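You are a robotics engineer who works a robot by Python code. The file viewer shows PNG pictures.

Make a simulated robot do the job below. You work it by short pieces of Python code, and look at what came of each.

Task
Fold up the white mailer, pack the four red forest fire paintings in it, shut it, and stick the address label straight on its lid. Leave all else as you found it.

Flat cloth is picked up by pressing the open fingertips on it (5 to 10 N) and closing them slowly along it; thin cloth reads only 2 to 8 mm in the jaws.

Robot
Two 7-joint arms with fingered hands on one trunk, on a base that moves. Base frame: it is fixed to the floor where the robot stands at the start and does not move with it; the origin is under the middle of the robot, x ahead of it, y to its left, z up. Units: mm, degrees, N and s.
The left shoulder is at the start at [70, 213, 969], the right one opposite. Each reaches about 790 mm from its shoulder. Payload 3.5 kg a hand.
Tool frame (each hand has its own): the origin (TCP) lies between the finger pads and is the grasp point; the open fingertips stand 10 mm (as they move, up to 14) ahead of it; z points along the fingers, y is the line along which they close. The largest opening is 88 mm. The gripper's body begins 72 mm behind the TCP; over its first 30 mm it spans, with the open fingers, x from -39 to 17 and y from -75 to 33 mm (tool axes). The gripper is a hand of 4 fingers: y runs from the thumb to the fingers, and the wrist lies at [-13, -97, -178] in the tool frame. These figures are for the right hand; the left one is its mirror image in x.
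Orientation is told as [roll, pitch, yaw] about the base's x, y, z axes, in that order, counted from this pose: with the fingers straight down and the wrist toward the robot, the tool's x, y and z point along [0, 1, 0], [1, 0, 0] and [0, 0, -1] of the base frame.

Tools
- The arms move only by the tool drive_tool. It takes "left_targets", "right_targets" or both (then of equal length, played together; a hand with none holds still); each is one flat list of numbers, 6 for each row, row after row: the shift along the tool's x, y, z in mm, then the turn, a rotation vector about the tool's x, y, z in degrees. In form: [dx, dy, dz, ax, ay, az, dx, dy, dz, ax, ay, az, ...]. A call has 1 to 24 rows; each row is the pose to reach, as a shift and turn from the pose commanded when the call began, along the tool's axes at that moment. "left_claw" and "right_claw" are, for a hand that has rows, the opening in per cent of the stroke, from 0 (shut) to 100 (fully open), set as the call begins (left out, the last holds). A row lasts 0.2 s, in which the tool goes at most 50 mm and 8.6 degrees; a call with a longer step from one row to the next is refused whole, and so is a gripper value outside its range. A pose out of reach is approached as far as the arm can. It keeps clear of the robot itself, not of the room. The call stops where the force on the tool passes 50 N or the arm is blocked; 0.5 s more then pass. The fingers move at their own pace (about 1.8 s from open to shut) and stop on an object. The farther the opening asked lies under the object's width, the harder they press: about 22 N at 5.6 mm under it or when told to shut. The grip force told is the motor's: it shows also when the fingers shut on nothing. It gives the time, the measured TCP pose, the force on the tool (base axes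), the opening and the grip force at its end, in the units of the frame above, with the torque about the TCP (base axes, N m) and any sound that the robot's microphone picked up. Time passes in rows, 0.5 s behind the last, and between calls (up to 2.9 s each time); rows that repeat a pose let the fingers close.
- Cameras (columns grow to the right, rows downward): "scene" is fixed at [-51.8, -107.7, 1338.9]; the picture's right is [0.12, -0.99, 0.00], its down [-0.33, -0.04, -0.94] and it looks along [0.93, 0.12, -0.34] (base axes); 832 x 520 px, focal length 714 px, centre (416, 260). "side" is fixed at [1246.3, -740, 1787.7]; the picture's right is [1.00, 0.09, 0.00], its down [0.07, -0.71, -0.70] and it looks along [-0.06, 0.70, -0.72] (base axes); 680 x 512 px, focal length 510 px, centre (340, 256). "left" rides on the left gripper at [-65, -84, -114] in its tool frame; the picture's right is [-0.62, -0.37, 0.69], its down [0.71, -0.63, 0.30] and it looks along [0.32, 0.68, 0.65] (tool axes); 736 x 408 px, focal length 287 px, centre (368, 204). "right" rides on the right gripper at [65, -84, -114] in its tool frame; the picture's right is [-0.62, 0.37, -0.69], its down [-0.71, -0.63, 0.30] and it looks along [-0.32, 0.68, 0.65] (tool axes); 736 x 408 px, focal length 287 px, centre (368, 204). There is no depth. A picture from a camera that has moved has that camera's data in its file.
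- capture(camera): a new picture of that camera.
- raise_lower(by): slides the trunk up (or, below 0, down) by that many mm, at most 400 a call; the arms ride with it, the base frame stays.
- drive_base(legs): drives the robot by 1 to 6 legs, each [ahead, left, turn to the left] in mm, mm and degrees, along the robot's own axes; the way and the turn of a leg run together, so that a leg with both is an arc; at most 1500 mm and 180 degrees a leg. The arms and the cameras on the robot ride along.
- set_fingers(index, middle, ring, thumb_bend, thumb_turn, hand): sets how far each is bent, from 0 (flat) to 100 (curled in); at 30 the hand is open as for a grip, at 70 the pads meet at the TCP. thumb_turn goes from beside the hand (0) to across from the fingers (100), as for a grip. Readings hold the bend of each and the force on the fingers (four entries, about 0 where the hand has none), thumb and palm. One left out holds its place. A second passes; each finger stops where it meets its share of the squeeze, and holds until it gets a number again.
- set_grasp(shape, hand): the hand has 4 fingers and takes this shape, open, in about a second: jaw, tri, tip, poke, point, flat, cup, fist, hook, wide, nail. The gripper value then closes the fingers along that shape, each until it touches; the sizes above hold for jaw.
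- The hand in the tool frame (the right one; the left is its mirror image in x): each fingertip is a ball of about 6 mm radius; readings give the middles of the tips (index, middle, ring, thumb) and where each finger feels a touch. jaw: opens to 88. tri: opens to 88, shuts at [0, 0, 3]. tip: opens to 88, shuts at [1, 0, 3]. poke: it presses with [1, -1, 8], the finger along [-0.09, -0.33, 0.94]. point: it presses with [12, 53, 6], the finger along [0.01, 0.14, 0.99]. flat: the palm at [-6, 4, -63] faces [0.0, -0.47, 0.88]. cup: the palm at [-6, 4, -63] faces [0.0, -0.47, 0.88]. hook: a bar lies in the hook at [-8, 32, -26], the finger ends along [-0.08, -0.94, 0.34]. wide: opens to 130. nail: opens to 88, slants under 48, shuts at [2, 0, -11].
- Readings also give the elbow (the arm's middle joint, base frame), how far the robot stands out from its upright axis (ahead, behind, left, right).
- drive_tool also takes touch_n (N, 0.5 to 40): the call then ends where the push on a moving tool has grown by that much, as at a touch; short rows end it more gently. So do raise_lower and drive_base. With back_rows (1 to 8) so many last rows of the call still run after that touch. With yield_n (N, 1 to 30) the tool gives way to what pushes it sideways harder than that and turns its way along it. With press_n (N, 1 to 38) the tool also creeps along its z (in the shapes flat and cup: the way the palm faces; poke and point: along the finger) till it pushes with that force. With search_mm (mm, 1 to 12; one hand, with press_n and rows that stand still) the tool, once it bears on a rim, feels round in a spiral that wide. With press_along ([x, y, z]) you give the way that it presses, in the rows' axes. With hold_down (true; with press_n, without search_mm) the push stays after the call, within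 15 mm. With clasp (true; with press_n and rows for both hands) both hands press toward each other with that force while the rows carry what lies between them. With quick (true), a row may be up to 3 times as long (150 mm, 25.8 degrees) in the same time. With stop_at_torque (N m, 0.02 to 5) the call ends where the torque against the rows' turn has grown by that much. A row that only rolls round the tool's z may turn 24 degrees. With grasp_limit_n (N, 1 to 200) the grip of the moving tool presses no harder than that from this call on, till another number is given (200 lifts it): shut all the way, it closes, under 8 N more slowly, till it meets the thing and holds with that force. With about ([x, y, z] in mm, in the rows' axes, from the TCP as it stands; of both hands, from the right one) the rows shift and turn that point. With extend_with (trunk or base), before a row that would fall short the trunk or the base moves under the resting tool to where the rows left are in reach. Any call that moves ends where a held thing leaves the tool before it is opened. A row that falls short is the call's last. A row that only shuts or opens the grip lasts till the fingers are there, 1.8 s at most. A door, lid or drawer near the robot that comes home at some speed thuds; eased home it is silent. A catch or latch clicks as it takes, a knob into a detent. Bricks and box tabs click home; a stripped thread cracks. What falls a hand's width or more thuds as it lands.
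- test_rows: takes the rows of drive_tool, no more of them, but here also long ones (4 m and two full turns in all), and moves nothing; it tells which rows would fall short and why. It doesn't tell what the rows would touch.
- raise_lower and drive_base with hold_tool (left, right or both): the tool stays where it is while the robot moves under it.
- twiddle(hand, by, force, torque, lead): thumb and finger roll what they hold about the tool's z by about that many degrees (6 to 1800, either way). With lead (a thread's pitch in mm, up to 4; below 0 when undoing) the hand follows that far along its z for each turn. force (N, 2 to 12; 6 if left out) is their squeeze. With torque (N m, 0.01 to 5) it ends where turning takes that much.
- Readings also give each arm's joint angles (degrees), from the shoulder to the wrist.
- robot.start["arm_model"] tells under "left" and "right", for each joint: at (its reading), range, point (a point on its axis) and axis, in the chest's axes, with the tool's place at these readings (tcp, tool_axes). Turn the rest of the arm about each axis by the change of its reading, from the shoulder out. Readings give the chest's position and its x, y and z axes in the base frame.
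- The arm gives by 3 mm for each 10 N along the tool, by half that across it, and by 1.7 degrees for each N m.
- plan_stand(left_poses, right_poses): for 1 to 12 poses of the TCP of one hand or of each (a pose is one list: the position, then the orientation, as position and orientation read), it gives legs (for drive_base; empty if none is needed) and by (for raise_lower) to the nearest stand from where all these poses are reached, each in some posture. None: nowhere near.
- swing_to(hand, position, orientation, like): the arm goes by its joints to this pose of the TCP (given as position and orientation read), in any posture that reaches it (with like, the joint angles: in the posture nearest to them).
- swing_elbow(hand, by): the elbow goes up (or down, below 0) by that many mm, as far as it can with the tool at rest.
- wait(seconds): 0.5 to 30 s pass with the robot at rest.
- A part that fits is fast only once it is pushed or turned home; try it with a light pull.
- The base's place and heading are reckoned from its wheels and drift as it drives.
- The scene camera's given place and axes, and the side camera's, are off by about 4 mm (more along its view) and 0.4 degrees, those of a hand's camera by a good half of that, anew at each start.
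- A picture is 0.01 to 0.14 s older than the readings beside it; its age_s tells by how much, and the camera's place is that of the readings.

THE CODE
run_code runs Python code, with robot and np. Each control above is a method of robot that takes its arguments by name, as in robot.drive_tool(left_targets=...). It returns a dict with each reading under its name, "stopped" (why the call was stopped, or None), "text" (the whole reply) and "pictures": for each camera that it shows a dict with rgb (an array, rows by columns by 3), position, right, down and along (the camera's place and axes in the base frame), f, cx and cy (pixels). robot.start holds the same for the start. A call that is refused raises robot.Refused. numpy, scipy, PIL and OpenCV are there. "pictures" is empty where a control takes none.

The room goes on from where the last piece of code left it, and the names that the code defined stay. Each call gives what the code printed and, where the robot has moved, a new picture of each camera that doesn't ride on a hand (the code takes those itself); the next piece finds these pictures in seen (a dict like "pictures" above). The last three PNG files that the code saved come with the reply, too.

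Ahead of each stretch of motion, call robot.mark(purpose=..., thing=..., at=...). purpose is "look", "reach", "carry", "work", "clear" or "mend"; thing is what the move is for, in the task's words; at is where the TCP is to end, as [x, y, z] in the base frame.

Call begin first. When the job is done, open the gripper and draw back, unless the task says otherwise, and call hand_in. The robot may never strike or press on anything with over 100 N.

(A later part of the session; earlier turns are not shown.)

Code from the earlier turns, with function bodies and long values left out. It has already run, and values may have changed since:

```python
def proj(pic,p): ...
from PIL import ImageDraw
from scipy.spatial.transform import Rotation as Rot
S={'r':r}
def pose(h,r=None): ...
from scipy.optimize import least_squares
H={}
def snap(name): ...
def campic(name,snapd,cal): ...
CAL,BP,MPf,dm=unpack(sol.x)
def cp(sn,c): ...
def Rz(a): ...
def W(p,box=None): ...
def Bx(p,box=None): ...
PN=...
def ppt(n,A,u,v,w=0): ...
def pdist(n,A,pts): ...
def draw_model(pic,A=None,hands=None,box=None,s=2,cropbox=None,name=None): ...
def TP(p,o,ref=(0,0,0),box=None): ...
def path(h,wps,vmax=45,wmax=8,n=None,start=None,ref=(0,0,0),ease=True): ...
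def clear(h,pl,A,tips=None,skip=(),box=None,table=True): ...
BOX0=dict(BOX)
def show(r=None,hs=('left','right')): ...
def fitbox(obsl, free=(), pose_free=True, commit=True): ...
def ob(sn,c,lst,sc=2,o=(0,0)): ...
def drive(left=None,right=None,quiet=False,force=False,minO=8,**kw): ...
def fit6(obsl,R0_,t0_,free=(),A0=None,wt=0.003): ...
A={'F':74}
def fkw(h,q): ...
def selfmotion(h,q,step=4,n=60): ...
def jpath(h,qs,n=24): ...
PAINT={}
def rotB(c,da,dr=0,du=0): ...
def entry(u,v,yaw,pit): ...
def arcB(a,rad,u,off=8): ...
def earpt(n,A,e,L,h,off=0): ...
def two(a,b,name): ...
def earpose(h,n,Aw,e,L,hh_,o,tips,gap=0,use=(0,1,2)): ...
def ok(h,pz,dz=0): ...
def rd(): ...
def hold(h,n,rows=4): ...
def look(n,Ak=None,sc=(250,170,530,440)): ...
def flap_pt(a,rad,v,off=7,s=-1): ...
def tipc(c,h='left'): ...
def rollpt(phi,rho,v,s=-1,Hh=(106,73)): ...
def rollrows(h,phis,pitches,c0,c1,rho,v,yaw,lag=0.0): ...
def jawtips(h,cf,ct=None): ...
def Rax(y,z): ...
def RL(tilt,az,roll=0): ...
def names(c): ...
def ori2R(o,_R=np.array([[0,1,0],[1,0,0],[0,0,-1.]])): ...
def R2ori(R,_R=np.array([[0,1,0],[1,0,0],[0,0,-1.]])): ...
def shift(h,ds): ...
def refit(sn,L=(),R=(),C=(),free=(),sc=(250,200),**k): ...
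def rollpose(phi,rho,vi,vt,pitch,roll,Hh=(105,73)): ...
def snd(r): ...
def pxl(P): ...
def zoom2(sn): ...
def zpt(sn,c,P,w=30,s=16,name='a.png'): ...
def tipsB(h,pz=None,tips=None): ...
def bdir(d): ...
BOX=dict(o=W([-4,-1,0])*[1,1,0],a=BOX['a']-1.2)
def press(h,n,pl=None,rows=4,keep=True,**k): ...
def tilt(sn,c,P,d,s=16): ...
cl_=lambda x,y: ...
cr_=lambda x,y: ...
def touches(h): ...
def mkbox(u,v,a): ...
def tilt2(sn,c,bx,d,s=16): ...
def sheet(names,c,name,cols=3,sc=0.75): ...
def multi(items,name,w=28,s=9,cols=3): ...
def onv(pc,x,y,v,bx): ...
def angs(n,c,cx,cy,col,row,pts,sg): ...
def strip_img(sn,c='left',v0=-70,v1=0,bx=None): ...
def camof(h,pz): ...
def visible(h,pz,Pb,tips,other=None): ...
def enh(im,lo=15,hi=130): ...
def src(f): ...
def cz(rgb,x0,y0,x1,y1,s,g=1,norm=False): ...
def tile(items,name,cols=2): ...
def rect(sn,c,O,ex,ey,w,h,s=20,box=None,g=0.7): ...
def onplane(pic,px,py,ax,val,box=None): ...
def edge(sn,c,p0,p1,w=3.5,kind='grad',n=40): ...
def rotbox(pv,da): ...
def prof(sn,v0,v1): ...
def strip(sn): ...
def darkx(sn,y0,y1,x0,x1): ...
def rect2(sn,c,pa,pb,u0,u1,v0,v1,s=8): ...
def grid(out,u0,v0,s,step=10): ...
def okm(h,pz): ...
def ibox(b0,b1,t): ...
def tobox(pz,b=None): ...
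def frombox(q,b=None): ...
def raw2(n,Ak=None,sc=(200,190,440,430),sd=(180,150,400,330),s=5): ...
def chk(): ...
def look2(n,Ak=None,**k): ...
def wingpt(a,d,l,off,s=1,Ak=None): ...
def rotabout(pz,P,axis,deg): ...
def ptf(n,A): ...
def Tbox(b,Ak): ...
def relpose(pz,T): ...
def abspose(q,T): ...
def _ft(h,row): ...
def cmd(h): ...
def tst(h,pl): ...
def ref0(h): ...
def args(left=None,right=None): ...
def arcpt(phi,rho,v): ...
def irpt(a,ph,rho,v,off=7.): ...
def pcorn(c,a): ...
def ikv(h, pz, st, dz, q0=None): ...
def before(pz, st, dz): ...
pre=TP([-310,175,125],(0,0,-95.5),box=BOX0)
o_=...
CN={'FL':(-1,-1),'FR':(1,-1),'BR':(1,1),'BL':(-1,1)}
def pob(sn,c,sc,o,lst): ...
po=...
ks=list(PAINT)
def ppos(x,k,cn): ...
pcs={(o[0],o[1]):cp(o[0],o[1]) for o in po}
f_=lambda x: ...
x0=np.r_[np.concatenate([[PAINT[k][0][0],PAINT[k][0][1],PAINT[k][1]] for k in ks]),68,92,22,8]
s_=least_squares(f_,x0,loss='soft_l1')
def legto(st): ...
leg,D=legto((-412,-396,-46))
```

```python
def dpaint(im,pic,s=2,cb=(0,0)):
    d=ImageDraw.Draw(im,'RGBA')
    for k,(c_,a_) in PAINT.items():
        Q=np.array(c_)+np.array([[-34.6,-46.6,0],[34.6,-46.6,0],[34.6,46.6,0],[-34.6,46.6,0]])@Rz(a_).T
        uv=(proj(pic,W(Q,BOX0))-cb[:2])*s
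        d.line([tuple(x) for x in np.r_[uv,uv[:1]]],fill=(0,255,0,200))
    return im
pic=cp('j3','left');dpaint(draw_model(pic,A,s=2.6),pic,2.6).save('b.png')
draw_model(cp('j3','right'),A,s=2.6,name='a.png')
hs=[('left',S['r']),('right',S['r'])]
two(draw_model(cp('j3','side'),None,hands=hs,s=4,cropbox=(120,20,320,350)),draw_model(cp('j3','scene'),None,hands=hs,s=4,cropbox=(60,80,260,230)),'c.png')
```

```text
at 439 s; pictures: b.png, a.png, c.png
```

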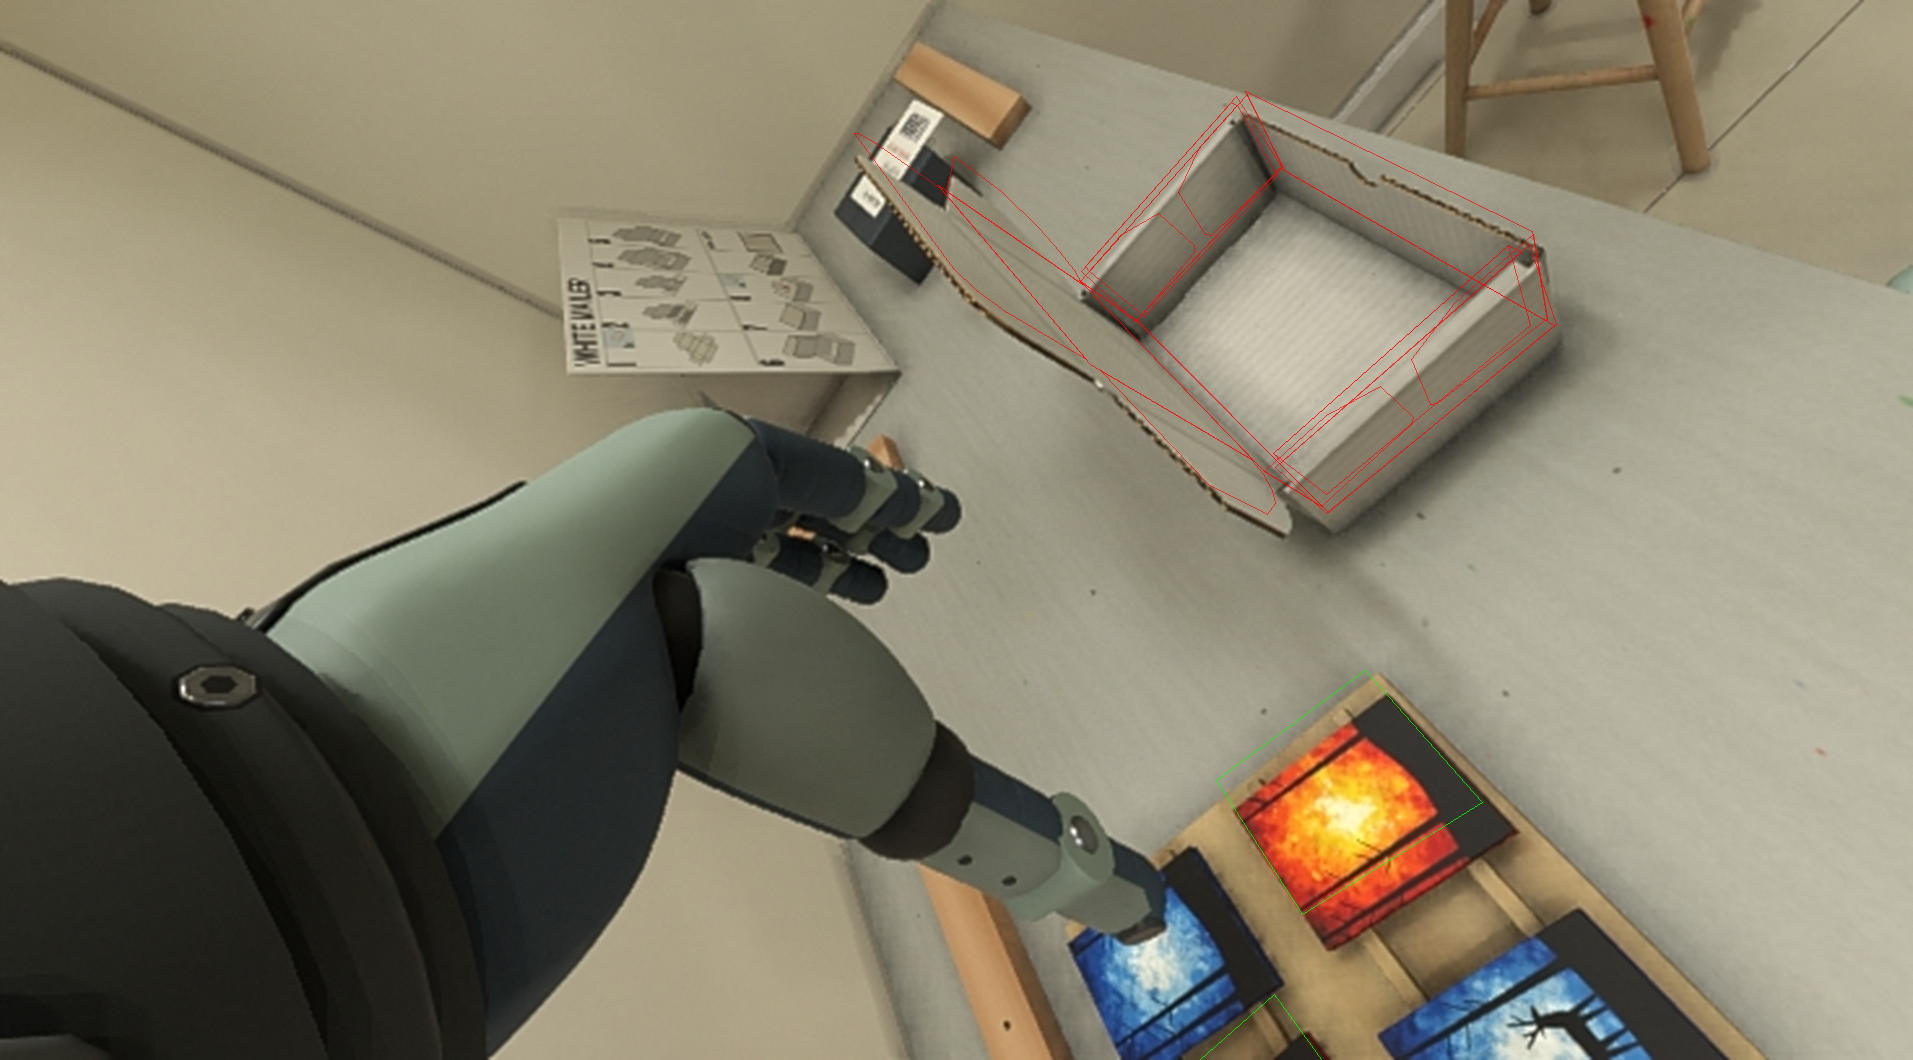

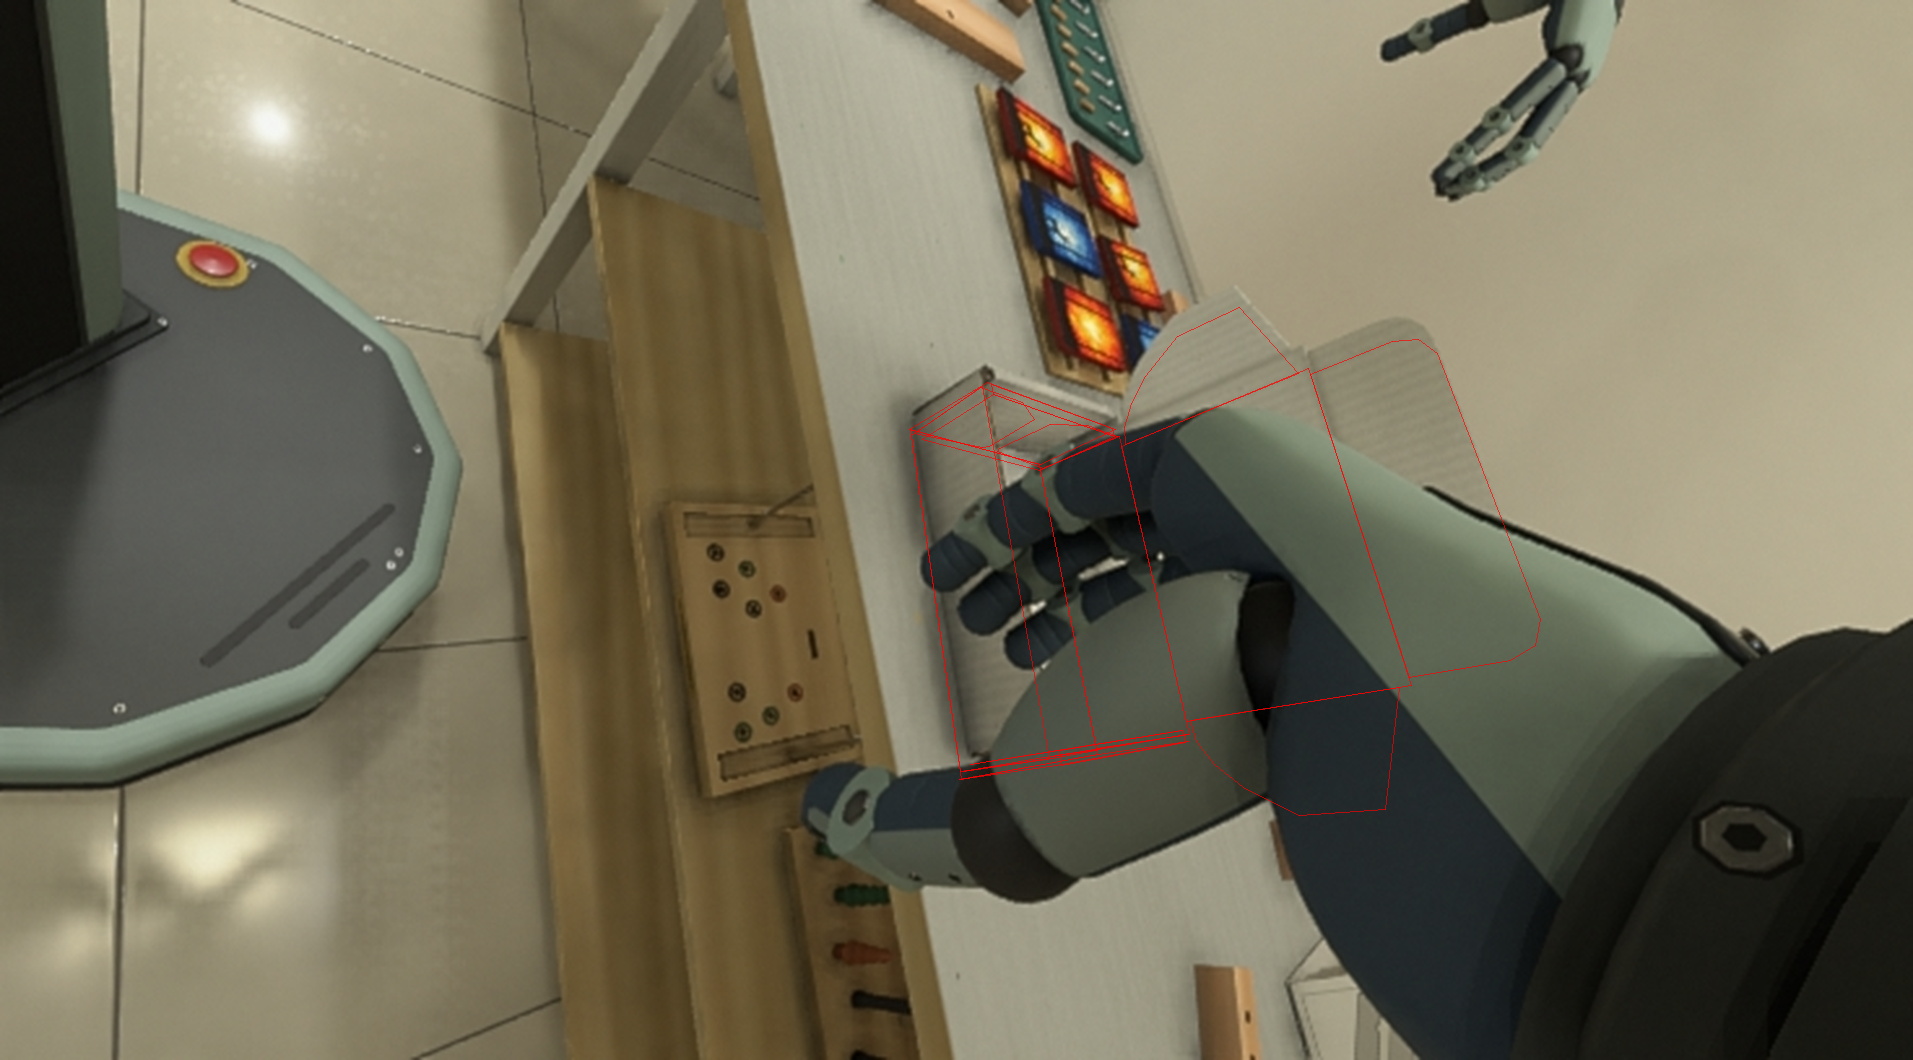

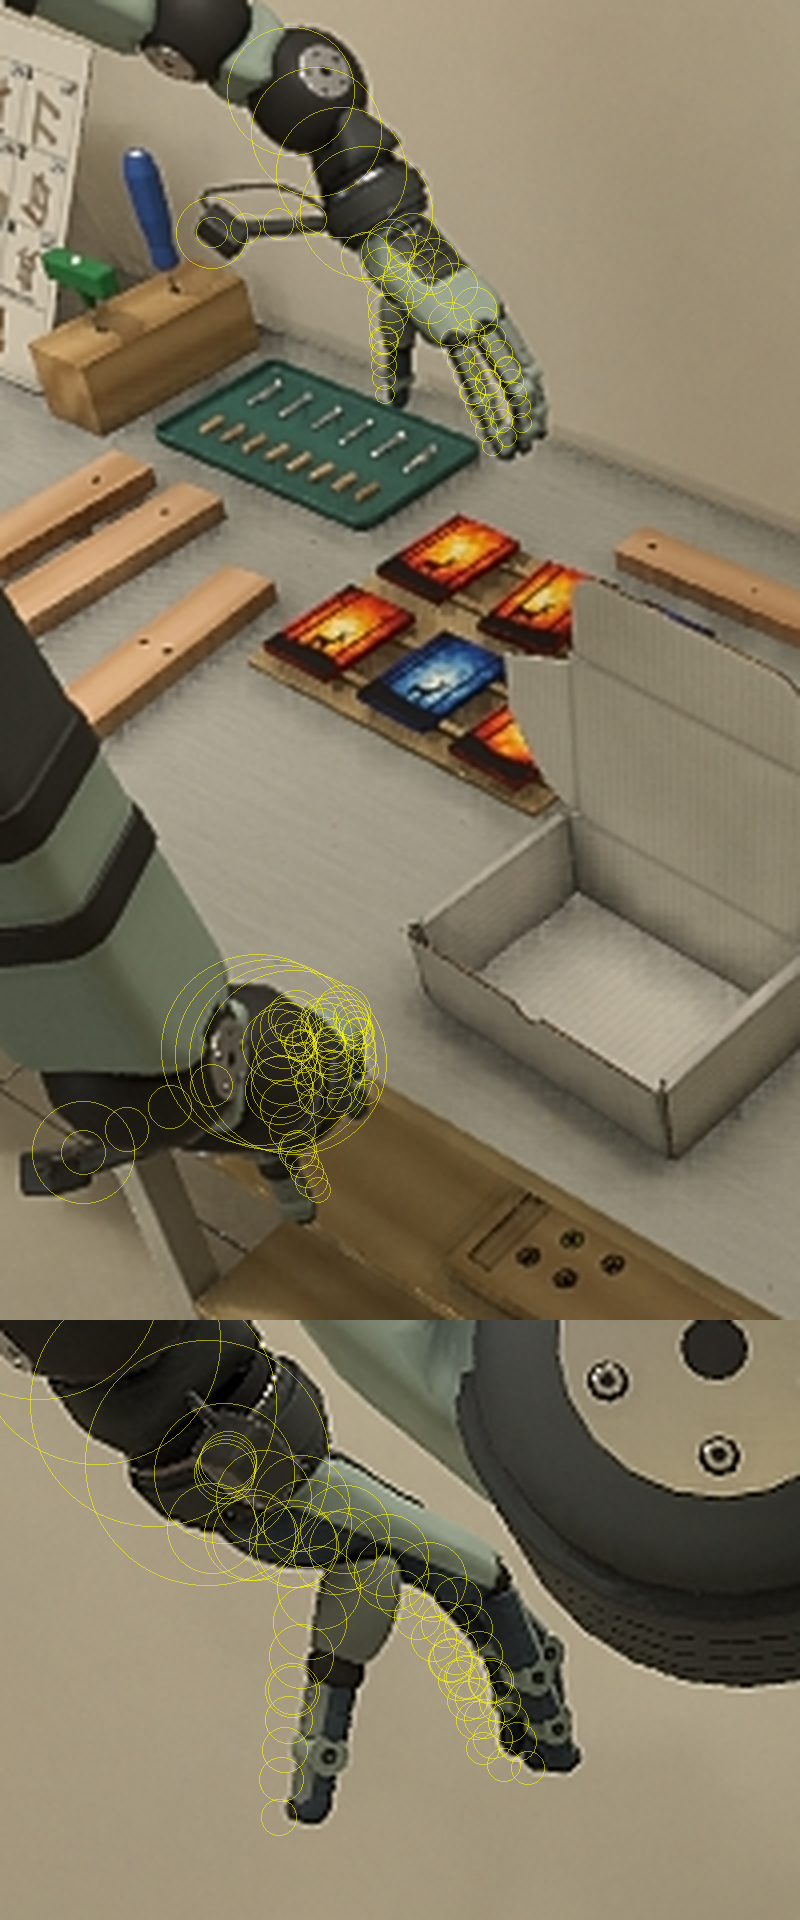

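```python
def xf(x,P):
    c=np.array([900,200,0.]);return (np.array(P)-c)@Rz(x[2]).T+c+[x[0],x[1],0]
def applyxf(x):
    for b in (BOX,BOX0): b['o']=xf(x,b['o']);b['a']=b['a']+x[2]
    for c in('side','scene'):
        p0=np.array(H['j3'][c]['position']);CAL[c]=np.r_[xf(x,p0+CAL[c][:3])-p0,np.degrees((Rot.from_matrix(Rz(x[2]))*Rot.from_rotvec(np.radians(CAL[c][3:6]))).as_rotvec())]
def pw(k,cn):
    c_,a_=PAINT[k];s=CN[cn[:2]];return W(c_+Rz(a_)@np.array([s[0]*34.6,s[1]*46.6,-8 if cn.endswith('b') else 0]),BOX0)
def bw(pn,u,v): return W(ppt(pn,A,u,v,1))
def reloc(sn,wobs,tobs=(),commit=True):
    # wobs: (cam,worldpt,px,py) in hand cams; tobs: (fixedcam,hand,tip index,px,py)
    pcs={c:cp(sn,c) for c in('left','right','side','scene')}
    def f(x):
        o=[proj(pcs[c],xf(x,P))-[px,py] for c,P,px,py in wobs]
        for c,h,i,px,py in tobs:
            p,R=pose(h,H[sn]['r']);T=p+R@np.array(H[sn]['r'][h+'_fingertips'][i]);cc=np.array([900,200,0.])
            o.append(proj(pcs[c],(T-cc-[x[0],x[1],0])@Rz(x[2])+cc)-[px,py])
        return np.concatenate(o)
    s=least_squares(f,[0,0,0],loss='soft_l1');print(s.x.round(2),f(s.x).round(1))
    if commit: applyxf(s.x)
k=2.6
wo=[('left',P,x/k,y/k) for P,x,y in[(pw('P1','FL'),1518,830),(pw('P1','FR'),1388,692),(pw('P1','BR'),1232,810),(pw('P1','BL'),1328,950),(bw('base',-110,-68),1562,342),(bw('base',-110,68),1337,533),(bw('wl',-158,194),1285,537),(bw('wl',-158,238),1225,507),(bw('lid',-97,266),1098,383),(bw('lid',97,266),948,207)]]
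wo+=[('right',P,x/k,y/k) for P,x,y in[(bw('base',-110,-68),912,414),(bw('wl',-158,238),1237,285),(bw('lid',-97,266),1307,346),(pw('P1','FL'),1052,278)]]
to=[('scene','left',3,60+308/4,80+483/4),('side','left',3,120+397/4,20+393/4),('side','right',3,120+300/4,20+1208/4)]
reloc('j3',wo,to)
pic=cp('j3','left');dpaint(draw_model(pic,A,s=2.6),pic,2.6).save('b.png')
show();print(Bx(np.array(S['r']['chest position']),BOX0))
for dz in(-150,-170,-190,-210):
    print(dz,[(k,)+ok('left',TP(c_+[0,-4,-3],(0,0,-90+a_),box=BOX0),dz)[1:]+ok('left',TP(c_+[0,-4,50],(0,0,-90+a_),box=BOX0),dz)[1:] for k,(c_,a_) in PAINT.items()],[ok('left',TP([u,0,z],(0,0,-90)),dz)[1:] for u,z in((0,8),(0,110),(-170,110))])
```

```text
[-6.9  7.8  1.9] [-1.9  0.1 -1.4  0.8  0.7  0.   0.4 -0.1  1.3 -1.8  0.1 -0.1 -0.  -0.3  0.7  0.3  0.9  1.4 -4.7  0.   0.2  1.5 -0.8  2.4 -1.1  2.4 -0.9  1.1  1.4
  1.5  1.3  1.8  0.3 -1. ]
t 439.0 stopped None {}
left tcp [-226.3  126.2  295.1] ori [ -0.3   0.  -88.4] F [ 0.2  0.1 -0.1] w 82.8 ff [0.1, 0.0, 0.0, 0.1, 0.0, 0.0] 
   idx [-178.7  123.1  291.6] th [-275.9  124.6  292.6] q [159  47  -8 106   2 -33 -83]
right tcp [  82.3 -285.   203.3] ori [ 0.2 -0.5 45.7] F [-0.2 -0.1  0.4] w 44.2 ff [0.1, 0.1, 0.0, 0.0, 0.0, 0.0] 
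   idx [  58.2 -268.6  200.4] th [ 102.8 -305.2  201.1] q [138  11 -15 132 -39 -11 -98]
{'stops so far': 1}
[-403.6 -392.2  463.6]
-150 [('P1', 0, 40, 0, 31), ('P2', 0, 29, 0, 25), ('P3', 0, 55, 0, 44), ('P4', 0, 37, 0, 42)] [(0, 41), (0, 37), (0, 13)]
-170 [('P1', 0, 36, 0, 29), ('P2', 0, 27, 0, 23), ('P3', 0, 52, 0, 41), ('P4', 0, 39, 0, 42)] [(0, 40), (0, 37), (0, 13)]
-190 [('P1', 0, 33, 0, 27), ('P2', 0, 26, 0, 22), ('P3', 0, 47, 0, 37), ('P4', 0, 41, 0, 42)] [(0, 39), (0, 37), (0, 12)]
-210 [('P1', 0, 30, 0, 25), ('P2', 0, 24, 0, 20), ('P3', 0, 43, 0, 34), ('P4', 0, 42, 0, 39)] [(0, 38), (0, 38), (0, 11)]
at 439 s; pictures: b.png
```

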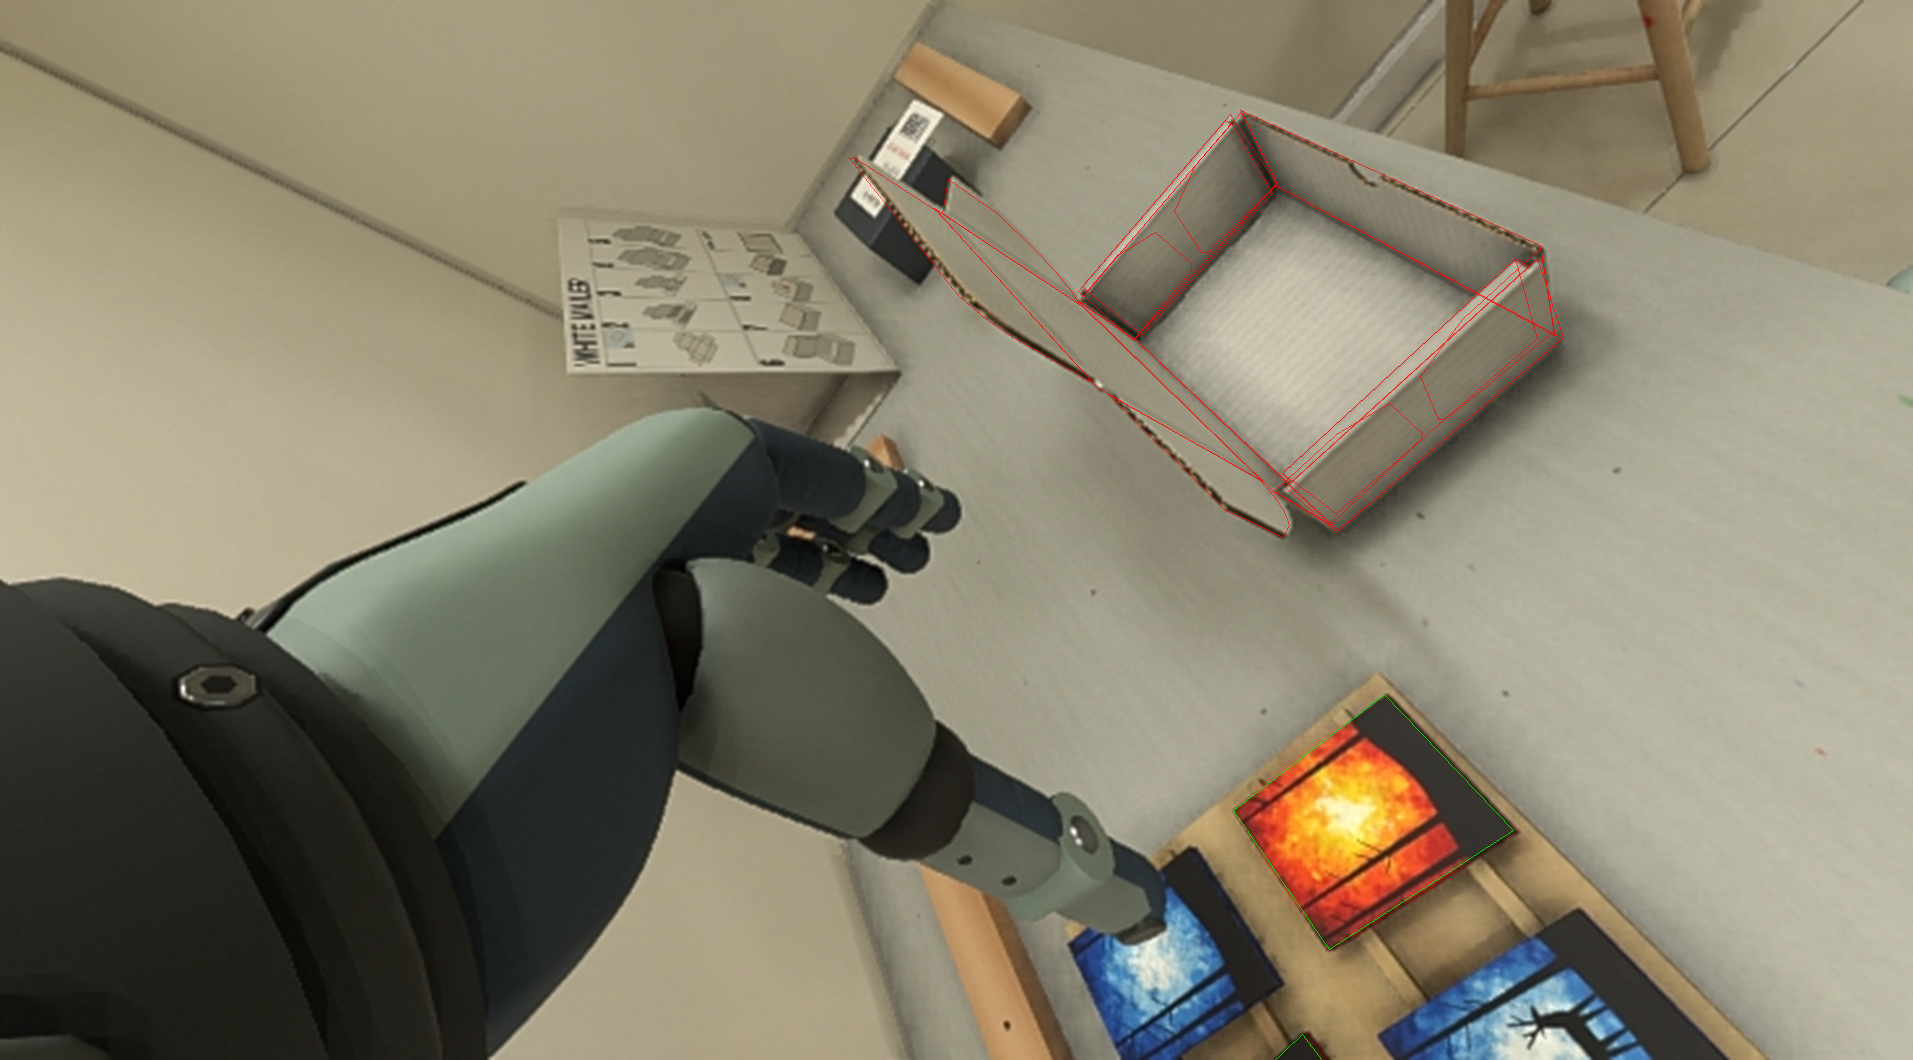

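```python
for f_ in (1,.9,.8,.75): print(f_,np.round(jawtips('left',f_),1).tolist())
for dz in(-110,-130):
    print(dz,[(k,)+ok('left',TP(c_+[0,-4,0],(0,0,-90+a_),box=BOX0),dz)[1:] for k,(c_,a_) in PAINT.items()],[ok('left',TP([u,0,z],(0,0,-90)),dz) for u,z in((0,8),(0,110),(-170,110))])
robot.mark(purpose='reach',thing='red forest fire painting',at=list(map(float,W(PAINT['P1'][0],BOX0))))
S['r']=robot.raise_lower(by=-145);show()
snap('j4');pic=cp('j4','left');dpaint(draw_model(pic,A,s=2.6),pic,2.6).save('b.png')
```

```text
1 [[-4.8, 50.0, 2.8], [8.5, 50.3, 3.2], [22.8, 49.9, -0.2], [0.0, -50.7, 2.6]]
0.9 [[-4.8, 45.6, 2.8], [8.5, 45.9, 3.2], [22.8, 45.5, -0.2], [0.0, -46.3, 2.6]]
0.8 [[-4.8, 41.3, 2.8], [8.5, 41.6, 3.2], [22.8, 41.2, -0.2], [0.0, -42.0, 2.6]]
0.75 [[-4.8, 39.1, 2.8], [8.5, 39.4, 3.2], [22.8, 39.0, -0.2], [0.0, -39.8, 2.6]]
-110 [('P1', 0, 48), ('P2', 0, 33), ('P3', 0, 50), ('P4', 0, 31)] [([107, 23, 33, 99, 4, 5, -69], 0, 45), ([121, 29, 40, 106, 16, -2, -64], 0, 38), ([147, 42, -1, 129, -2, -2, -80], 0, 15)]
-130 [('P1', 0, 43), ('P2', 0, 31), ('P3', 0, 53), ('P4', 0, 34)] [([110, 24, 33, 101, 6, 4, -68], 0, 43), ([123, 31, 42, 107, 19, -4, -64], 0, 37), ([152, 36, -5, 130, -8, -5, -76], 0, 14)]
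t 441.4 stopped None {}
left tcp [-227.1  126.   149.2] ori [ -0.3  -0.1 -88.4] F [-0.2  0.6  0. ] w 82.8 ff [0.1, 0.1, 0.0, 0.1, 0.0, 0.0] 
   idx [-179.5  122.8  145.8] th [-276.7  124.3  146.6] q [159  47  -8 106   2 -33 -82]
right tcp [  81.2 -285.7   60. ] ori [ 0.1 -0.4 45.8] F [ 0.1 -0.4  0.2] w 44.2 ff [0.0, 0.1, 0.0, 0.0, 0.0, 0.1] 
   idx [  57.  -269.3   57.1] th [ 101.7 -305.8   57.9] q [138  11 -15 132 -39 -11 -98]
{'stops so far': 1}
at 441 s; pictures: scene, side, b.png
```

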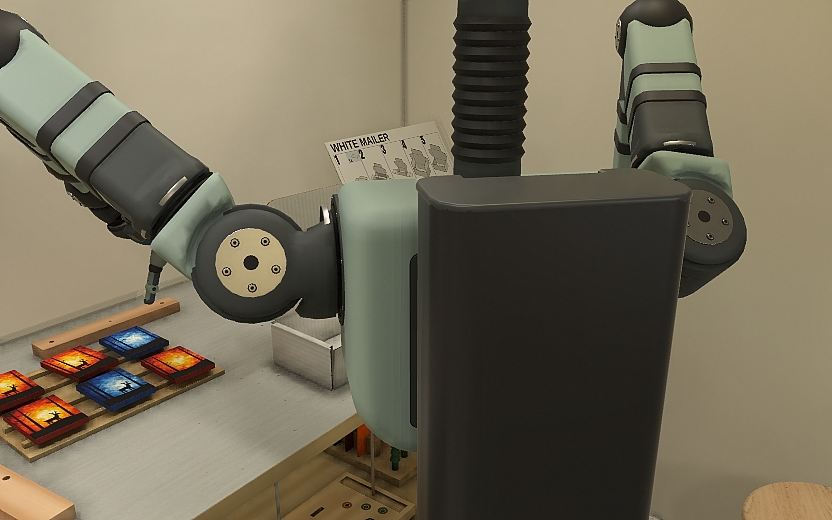

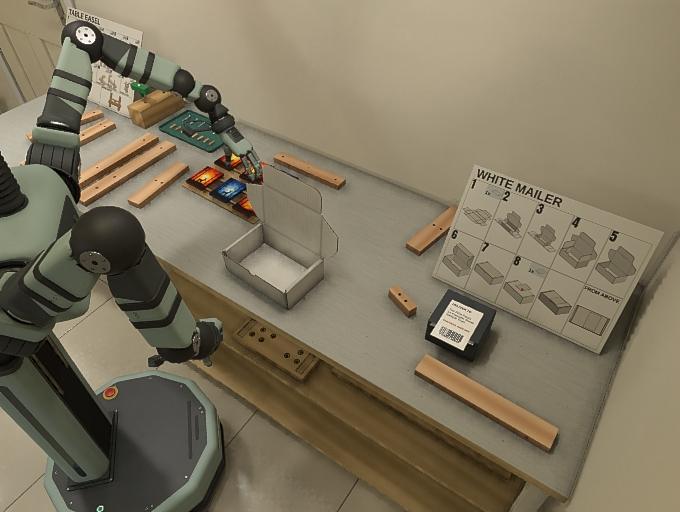

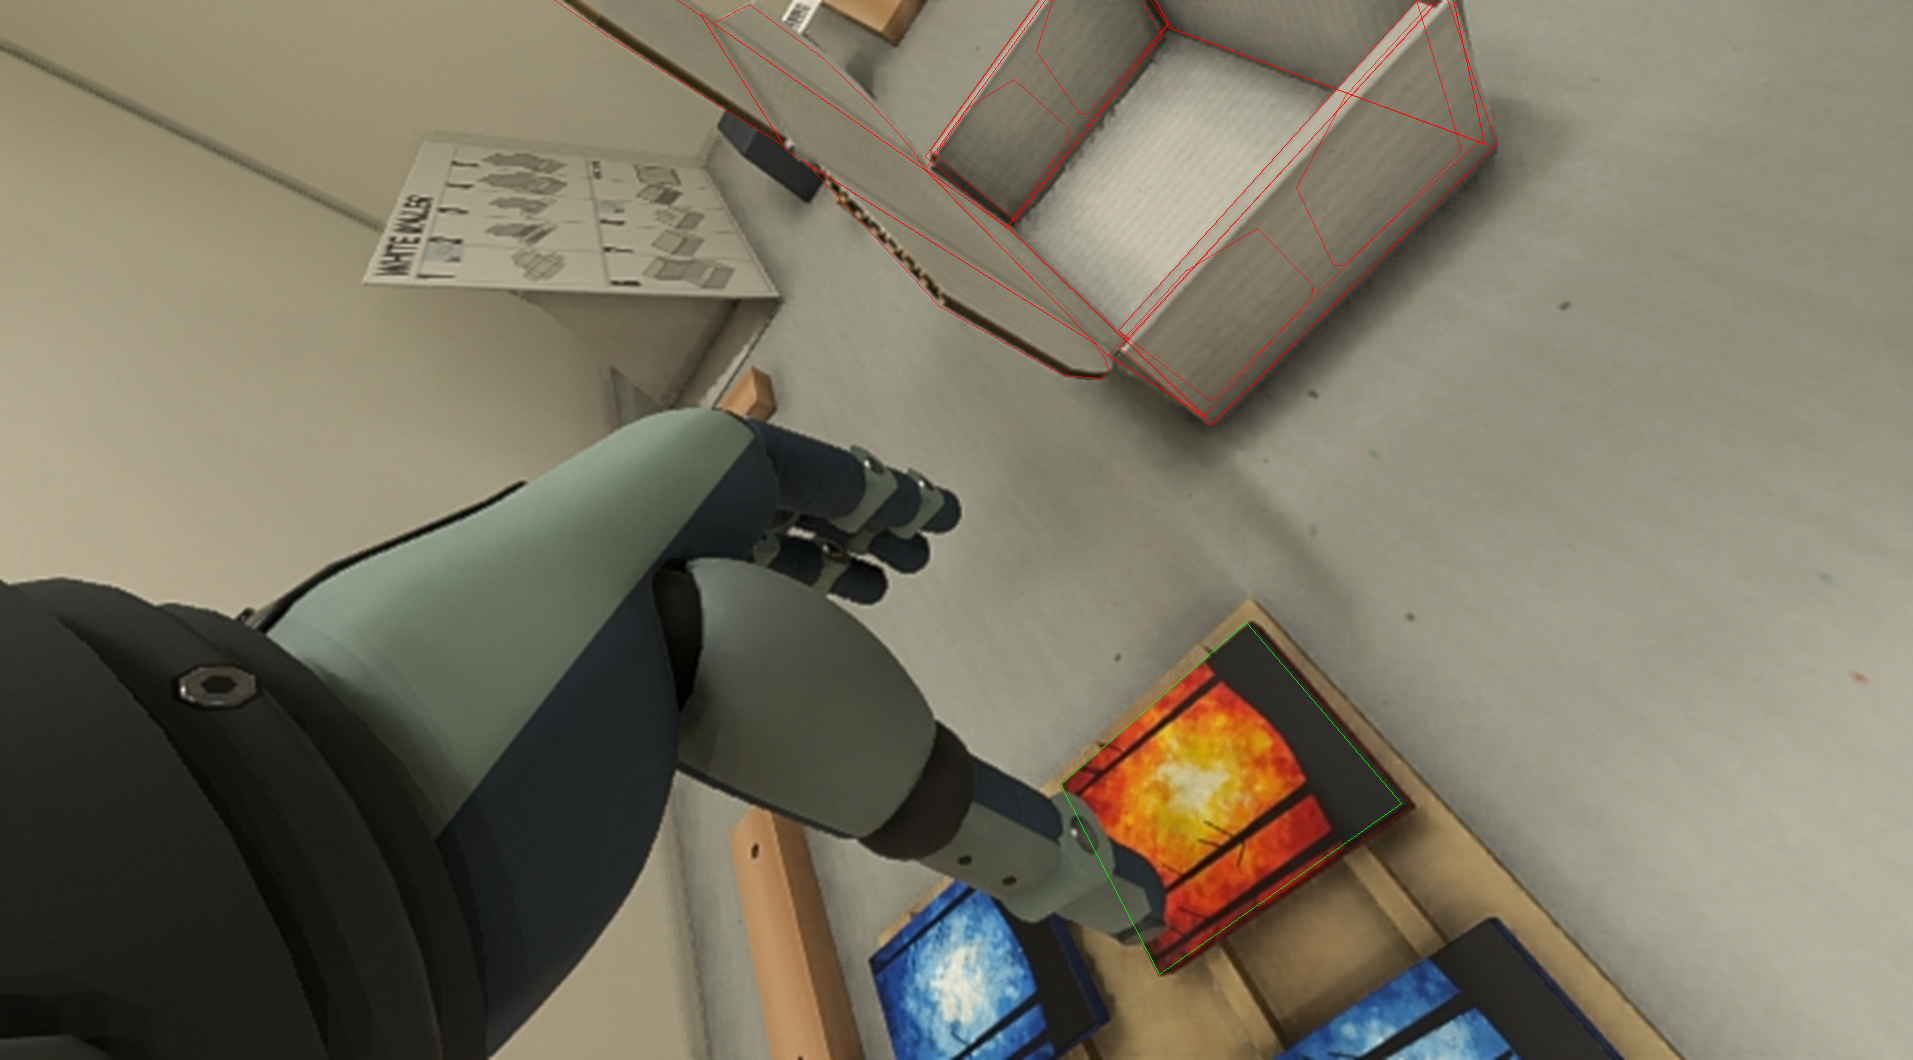

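```python
def gpose(k,dz=0):
    c_,a_=PAINT[k];return TP(np.r_[c_[:2],22.8+dz]+Rz(a_)@np.array([0,-6.,0]),(0,0,-90+a_),box=BOX0)
pl=path('left',[gpose('P1',40),gpose('P1')],vmax=35)
print([Bx(p).round(1).tolist() for p,R in pl],clear('left',pl,A))
r=drive(left=pl,minO=-99)
snap('j5');pic=cp('j5','left');dpaint(draw_model(pic,A,s=2.6),pic,2.6).save('b.png')
print(Bx(pose('left')[0],BOX0),tipsB('left'))
```

```text
[[-228.3, 131.9, 132.6], [-230.1, 140.4, 102.1], [-231.0, 144.7, 71.3], [-231.0, 144.9, 40.1], [-231.0, 144.9, 22.8]] [(45, 'idx', 'wl'), (57, 'idx', 'wl'), (61, 'midT', 'table'), (30, 'midT', 'table'), (12, 'midT', 'table')]
t 442.9 stopped None {}
left tcp [-231.7  144.6   23.6] ori [  0.1  -0.1 -89.1] F [-0.3  0.3 -1.2] w 82.8 ff [0.0, 0.0, 0.0, 0.0, 0.0, 0.0] 
   idx [-184.2  140.8   20.1] th [-281.3  143.6   21. ] q [132  50  -1  96  -8 -25 -90]
{"left joints allow a turn about the tool's z of": [170.0, -290.0], 'stops so far': 1}
[-301.5  193.9   23.6] [[-184.2  140.8   20.1]
 [-184.8  154.2   19.4]
 [-183.7  167.9   23.5]
 [-281.3  143.6   21. ]]
at 443 s; pictures: scene, side, b.png
```

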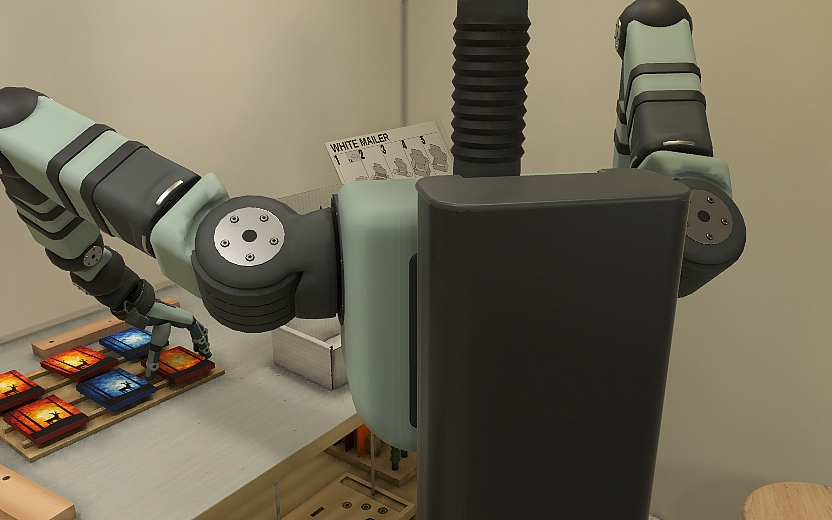

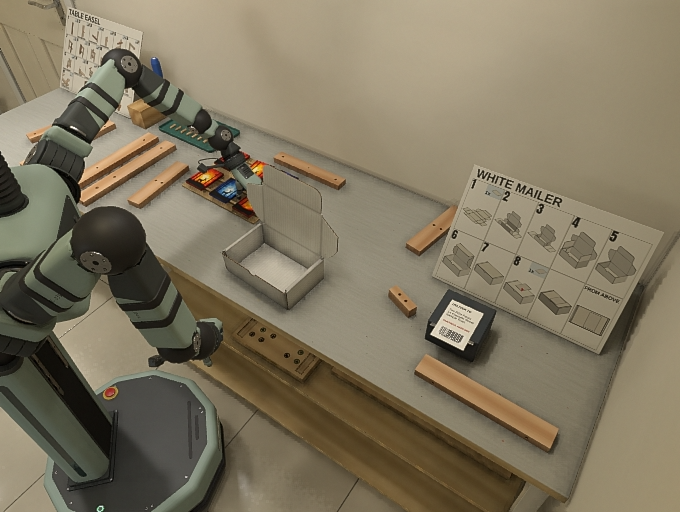

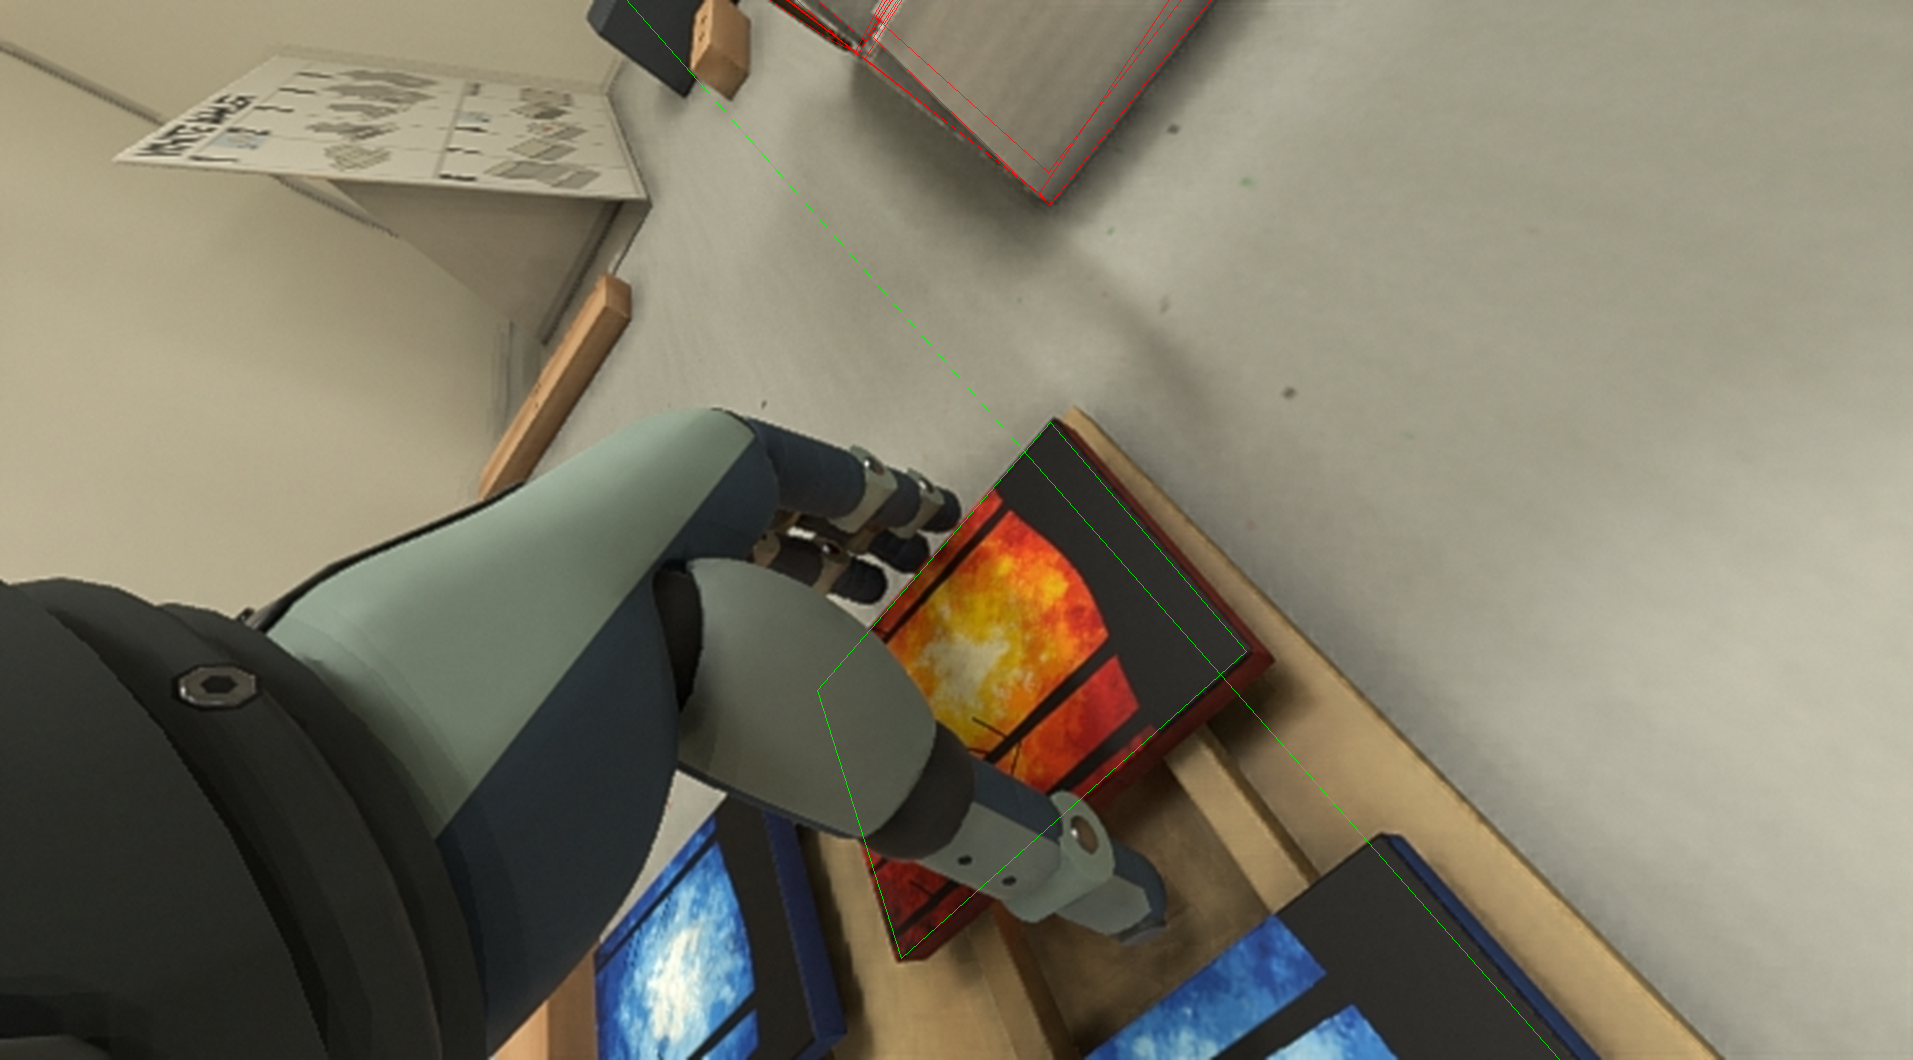

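```python
S['r']=robot.drive_tool(left_targets=[0.]*6,left_claw=0,grasp_limit_n=10);show(hs=('left',));print(tipsB('left'))
snap('j6');pic=cp('j6','left');dpaint(draw_model(pic,None,s=2),pic,2).save('b.png')
def carry(z,u=0,v=0):
    p=Bx(pose('left')[0]);R0=pose('left')[1];o=(0,0,-90)
    w=[(W(p+[0,0,28]),R0)]
    if p[0]>-300: w+=[TP([min(p[0],-228),70,92],o),TP([-195,v-2,108],o)]
    else: w+=[TP([(p[0]-215)/2,(p[1]+20)/2,92],o),TP([-190,v+4,108],o)]
    w+=[TP([u-45,v,108],o),TP([u-4,v,88],o),TP([u,v,z+14],o),TP([u,v,z],o)]
    return path('left',w,vmax=42)
def heldclear(pl):
    # distance of the held painting's rim to the box panels
    g=np.array([[x,y,z] for x in np.linspace(-41,53,9) for y in np.linspace(-35,35,7) for z in(-1,8)])
    out=[]
    for p,R in pl:
        q=Bx(p+g@R.T);out.append(min((round(pdist(n,A,q).min()-1),n) for n in PN))
    return out
pl=carry(11)
for a_,b_,c_ in zip(pl,clear('left',pl,A),heldclear(pl)): print(Bx(a_[0]).round(),b_,c_)
print(tst('left',pl))
```

```text
t 444.2 stopped None {}
left tcp [-231.7  144.5   23.5] ori [  0.1  -0.1 -89.1] F [-0.5  1.2  0.1] w 70.7 ff [0.9, 0.8, 0.6, 0.1, 2.3, 0.0] 
   idx [-191.3  140.3   19.5] th [-271.3  142.9   20.3] q [132  50  -1  96  -8 -25 -90]
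{'left_mean force': [0.22, -0.08, 0.05], 'left_touch': [[-5.4, 35.0, 1.5], [9.2, 35.4, 3.8], [23.3, 34.7, 0.1], [-1.5, -34.9, 0.9]], 'right_mean force': [0.03, -0.18, 0.3], "left joints allow a turn about the tool's z of": [170.0, -290.0], 'stops so far': 1}
[[-191.3  140.3   19.5]
 [-191.9  154.7   19.5]
 [-193.3  167.6   23.9]
 [-271.3  142.9   20.3]]
[-232.  144.   46.] (36, 'idxT', 'table') (80, 'wl')
[-234.  127.   71.] (53, 'idx', 'wl') (63, 'wl')
[-235.   83.   88.] (32, 'idx', 'wl') (55, 'wl')
[-222.   48.   99.] (15, 'ring', 'wl') (38, 'wl')
[-204.   12.  107.] (37, 'ring', 'wl') (23, 'wl')
[-184.  -11.  108.] (41, 'idxT', 'ol') (35, 'wl')
[-149.  -14.  108.] (26, 'idxT', 'ol') (28, 'ol')
[-104.   -8.  108.] (42, 'thT', 'tl') (28, 'il')
[-60.  -1. 108.] (27, 'thT', 'tl') (23, 'lid')
[-18.   0. 101.] (33, 'ring0', 'tuck') (21, 'lid')
[-2. -0. 74.] (30, 'ring0', 'lid') (19, 'B')
[-0.  0. 33.] (21, 'idxT', 'base') (15, 'B')
[ 0.  0. 11.] (-1, 'idxT', 'base') (1, 'base')
every row is in reach
at 444 s; pictures: scene, side, b.png
```

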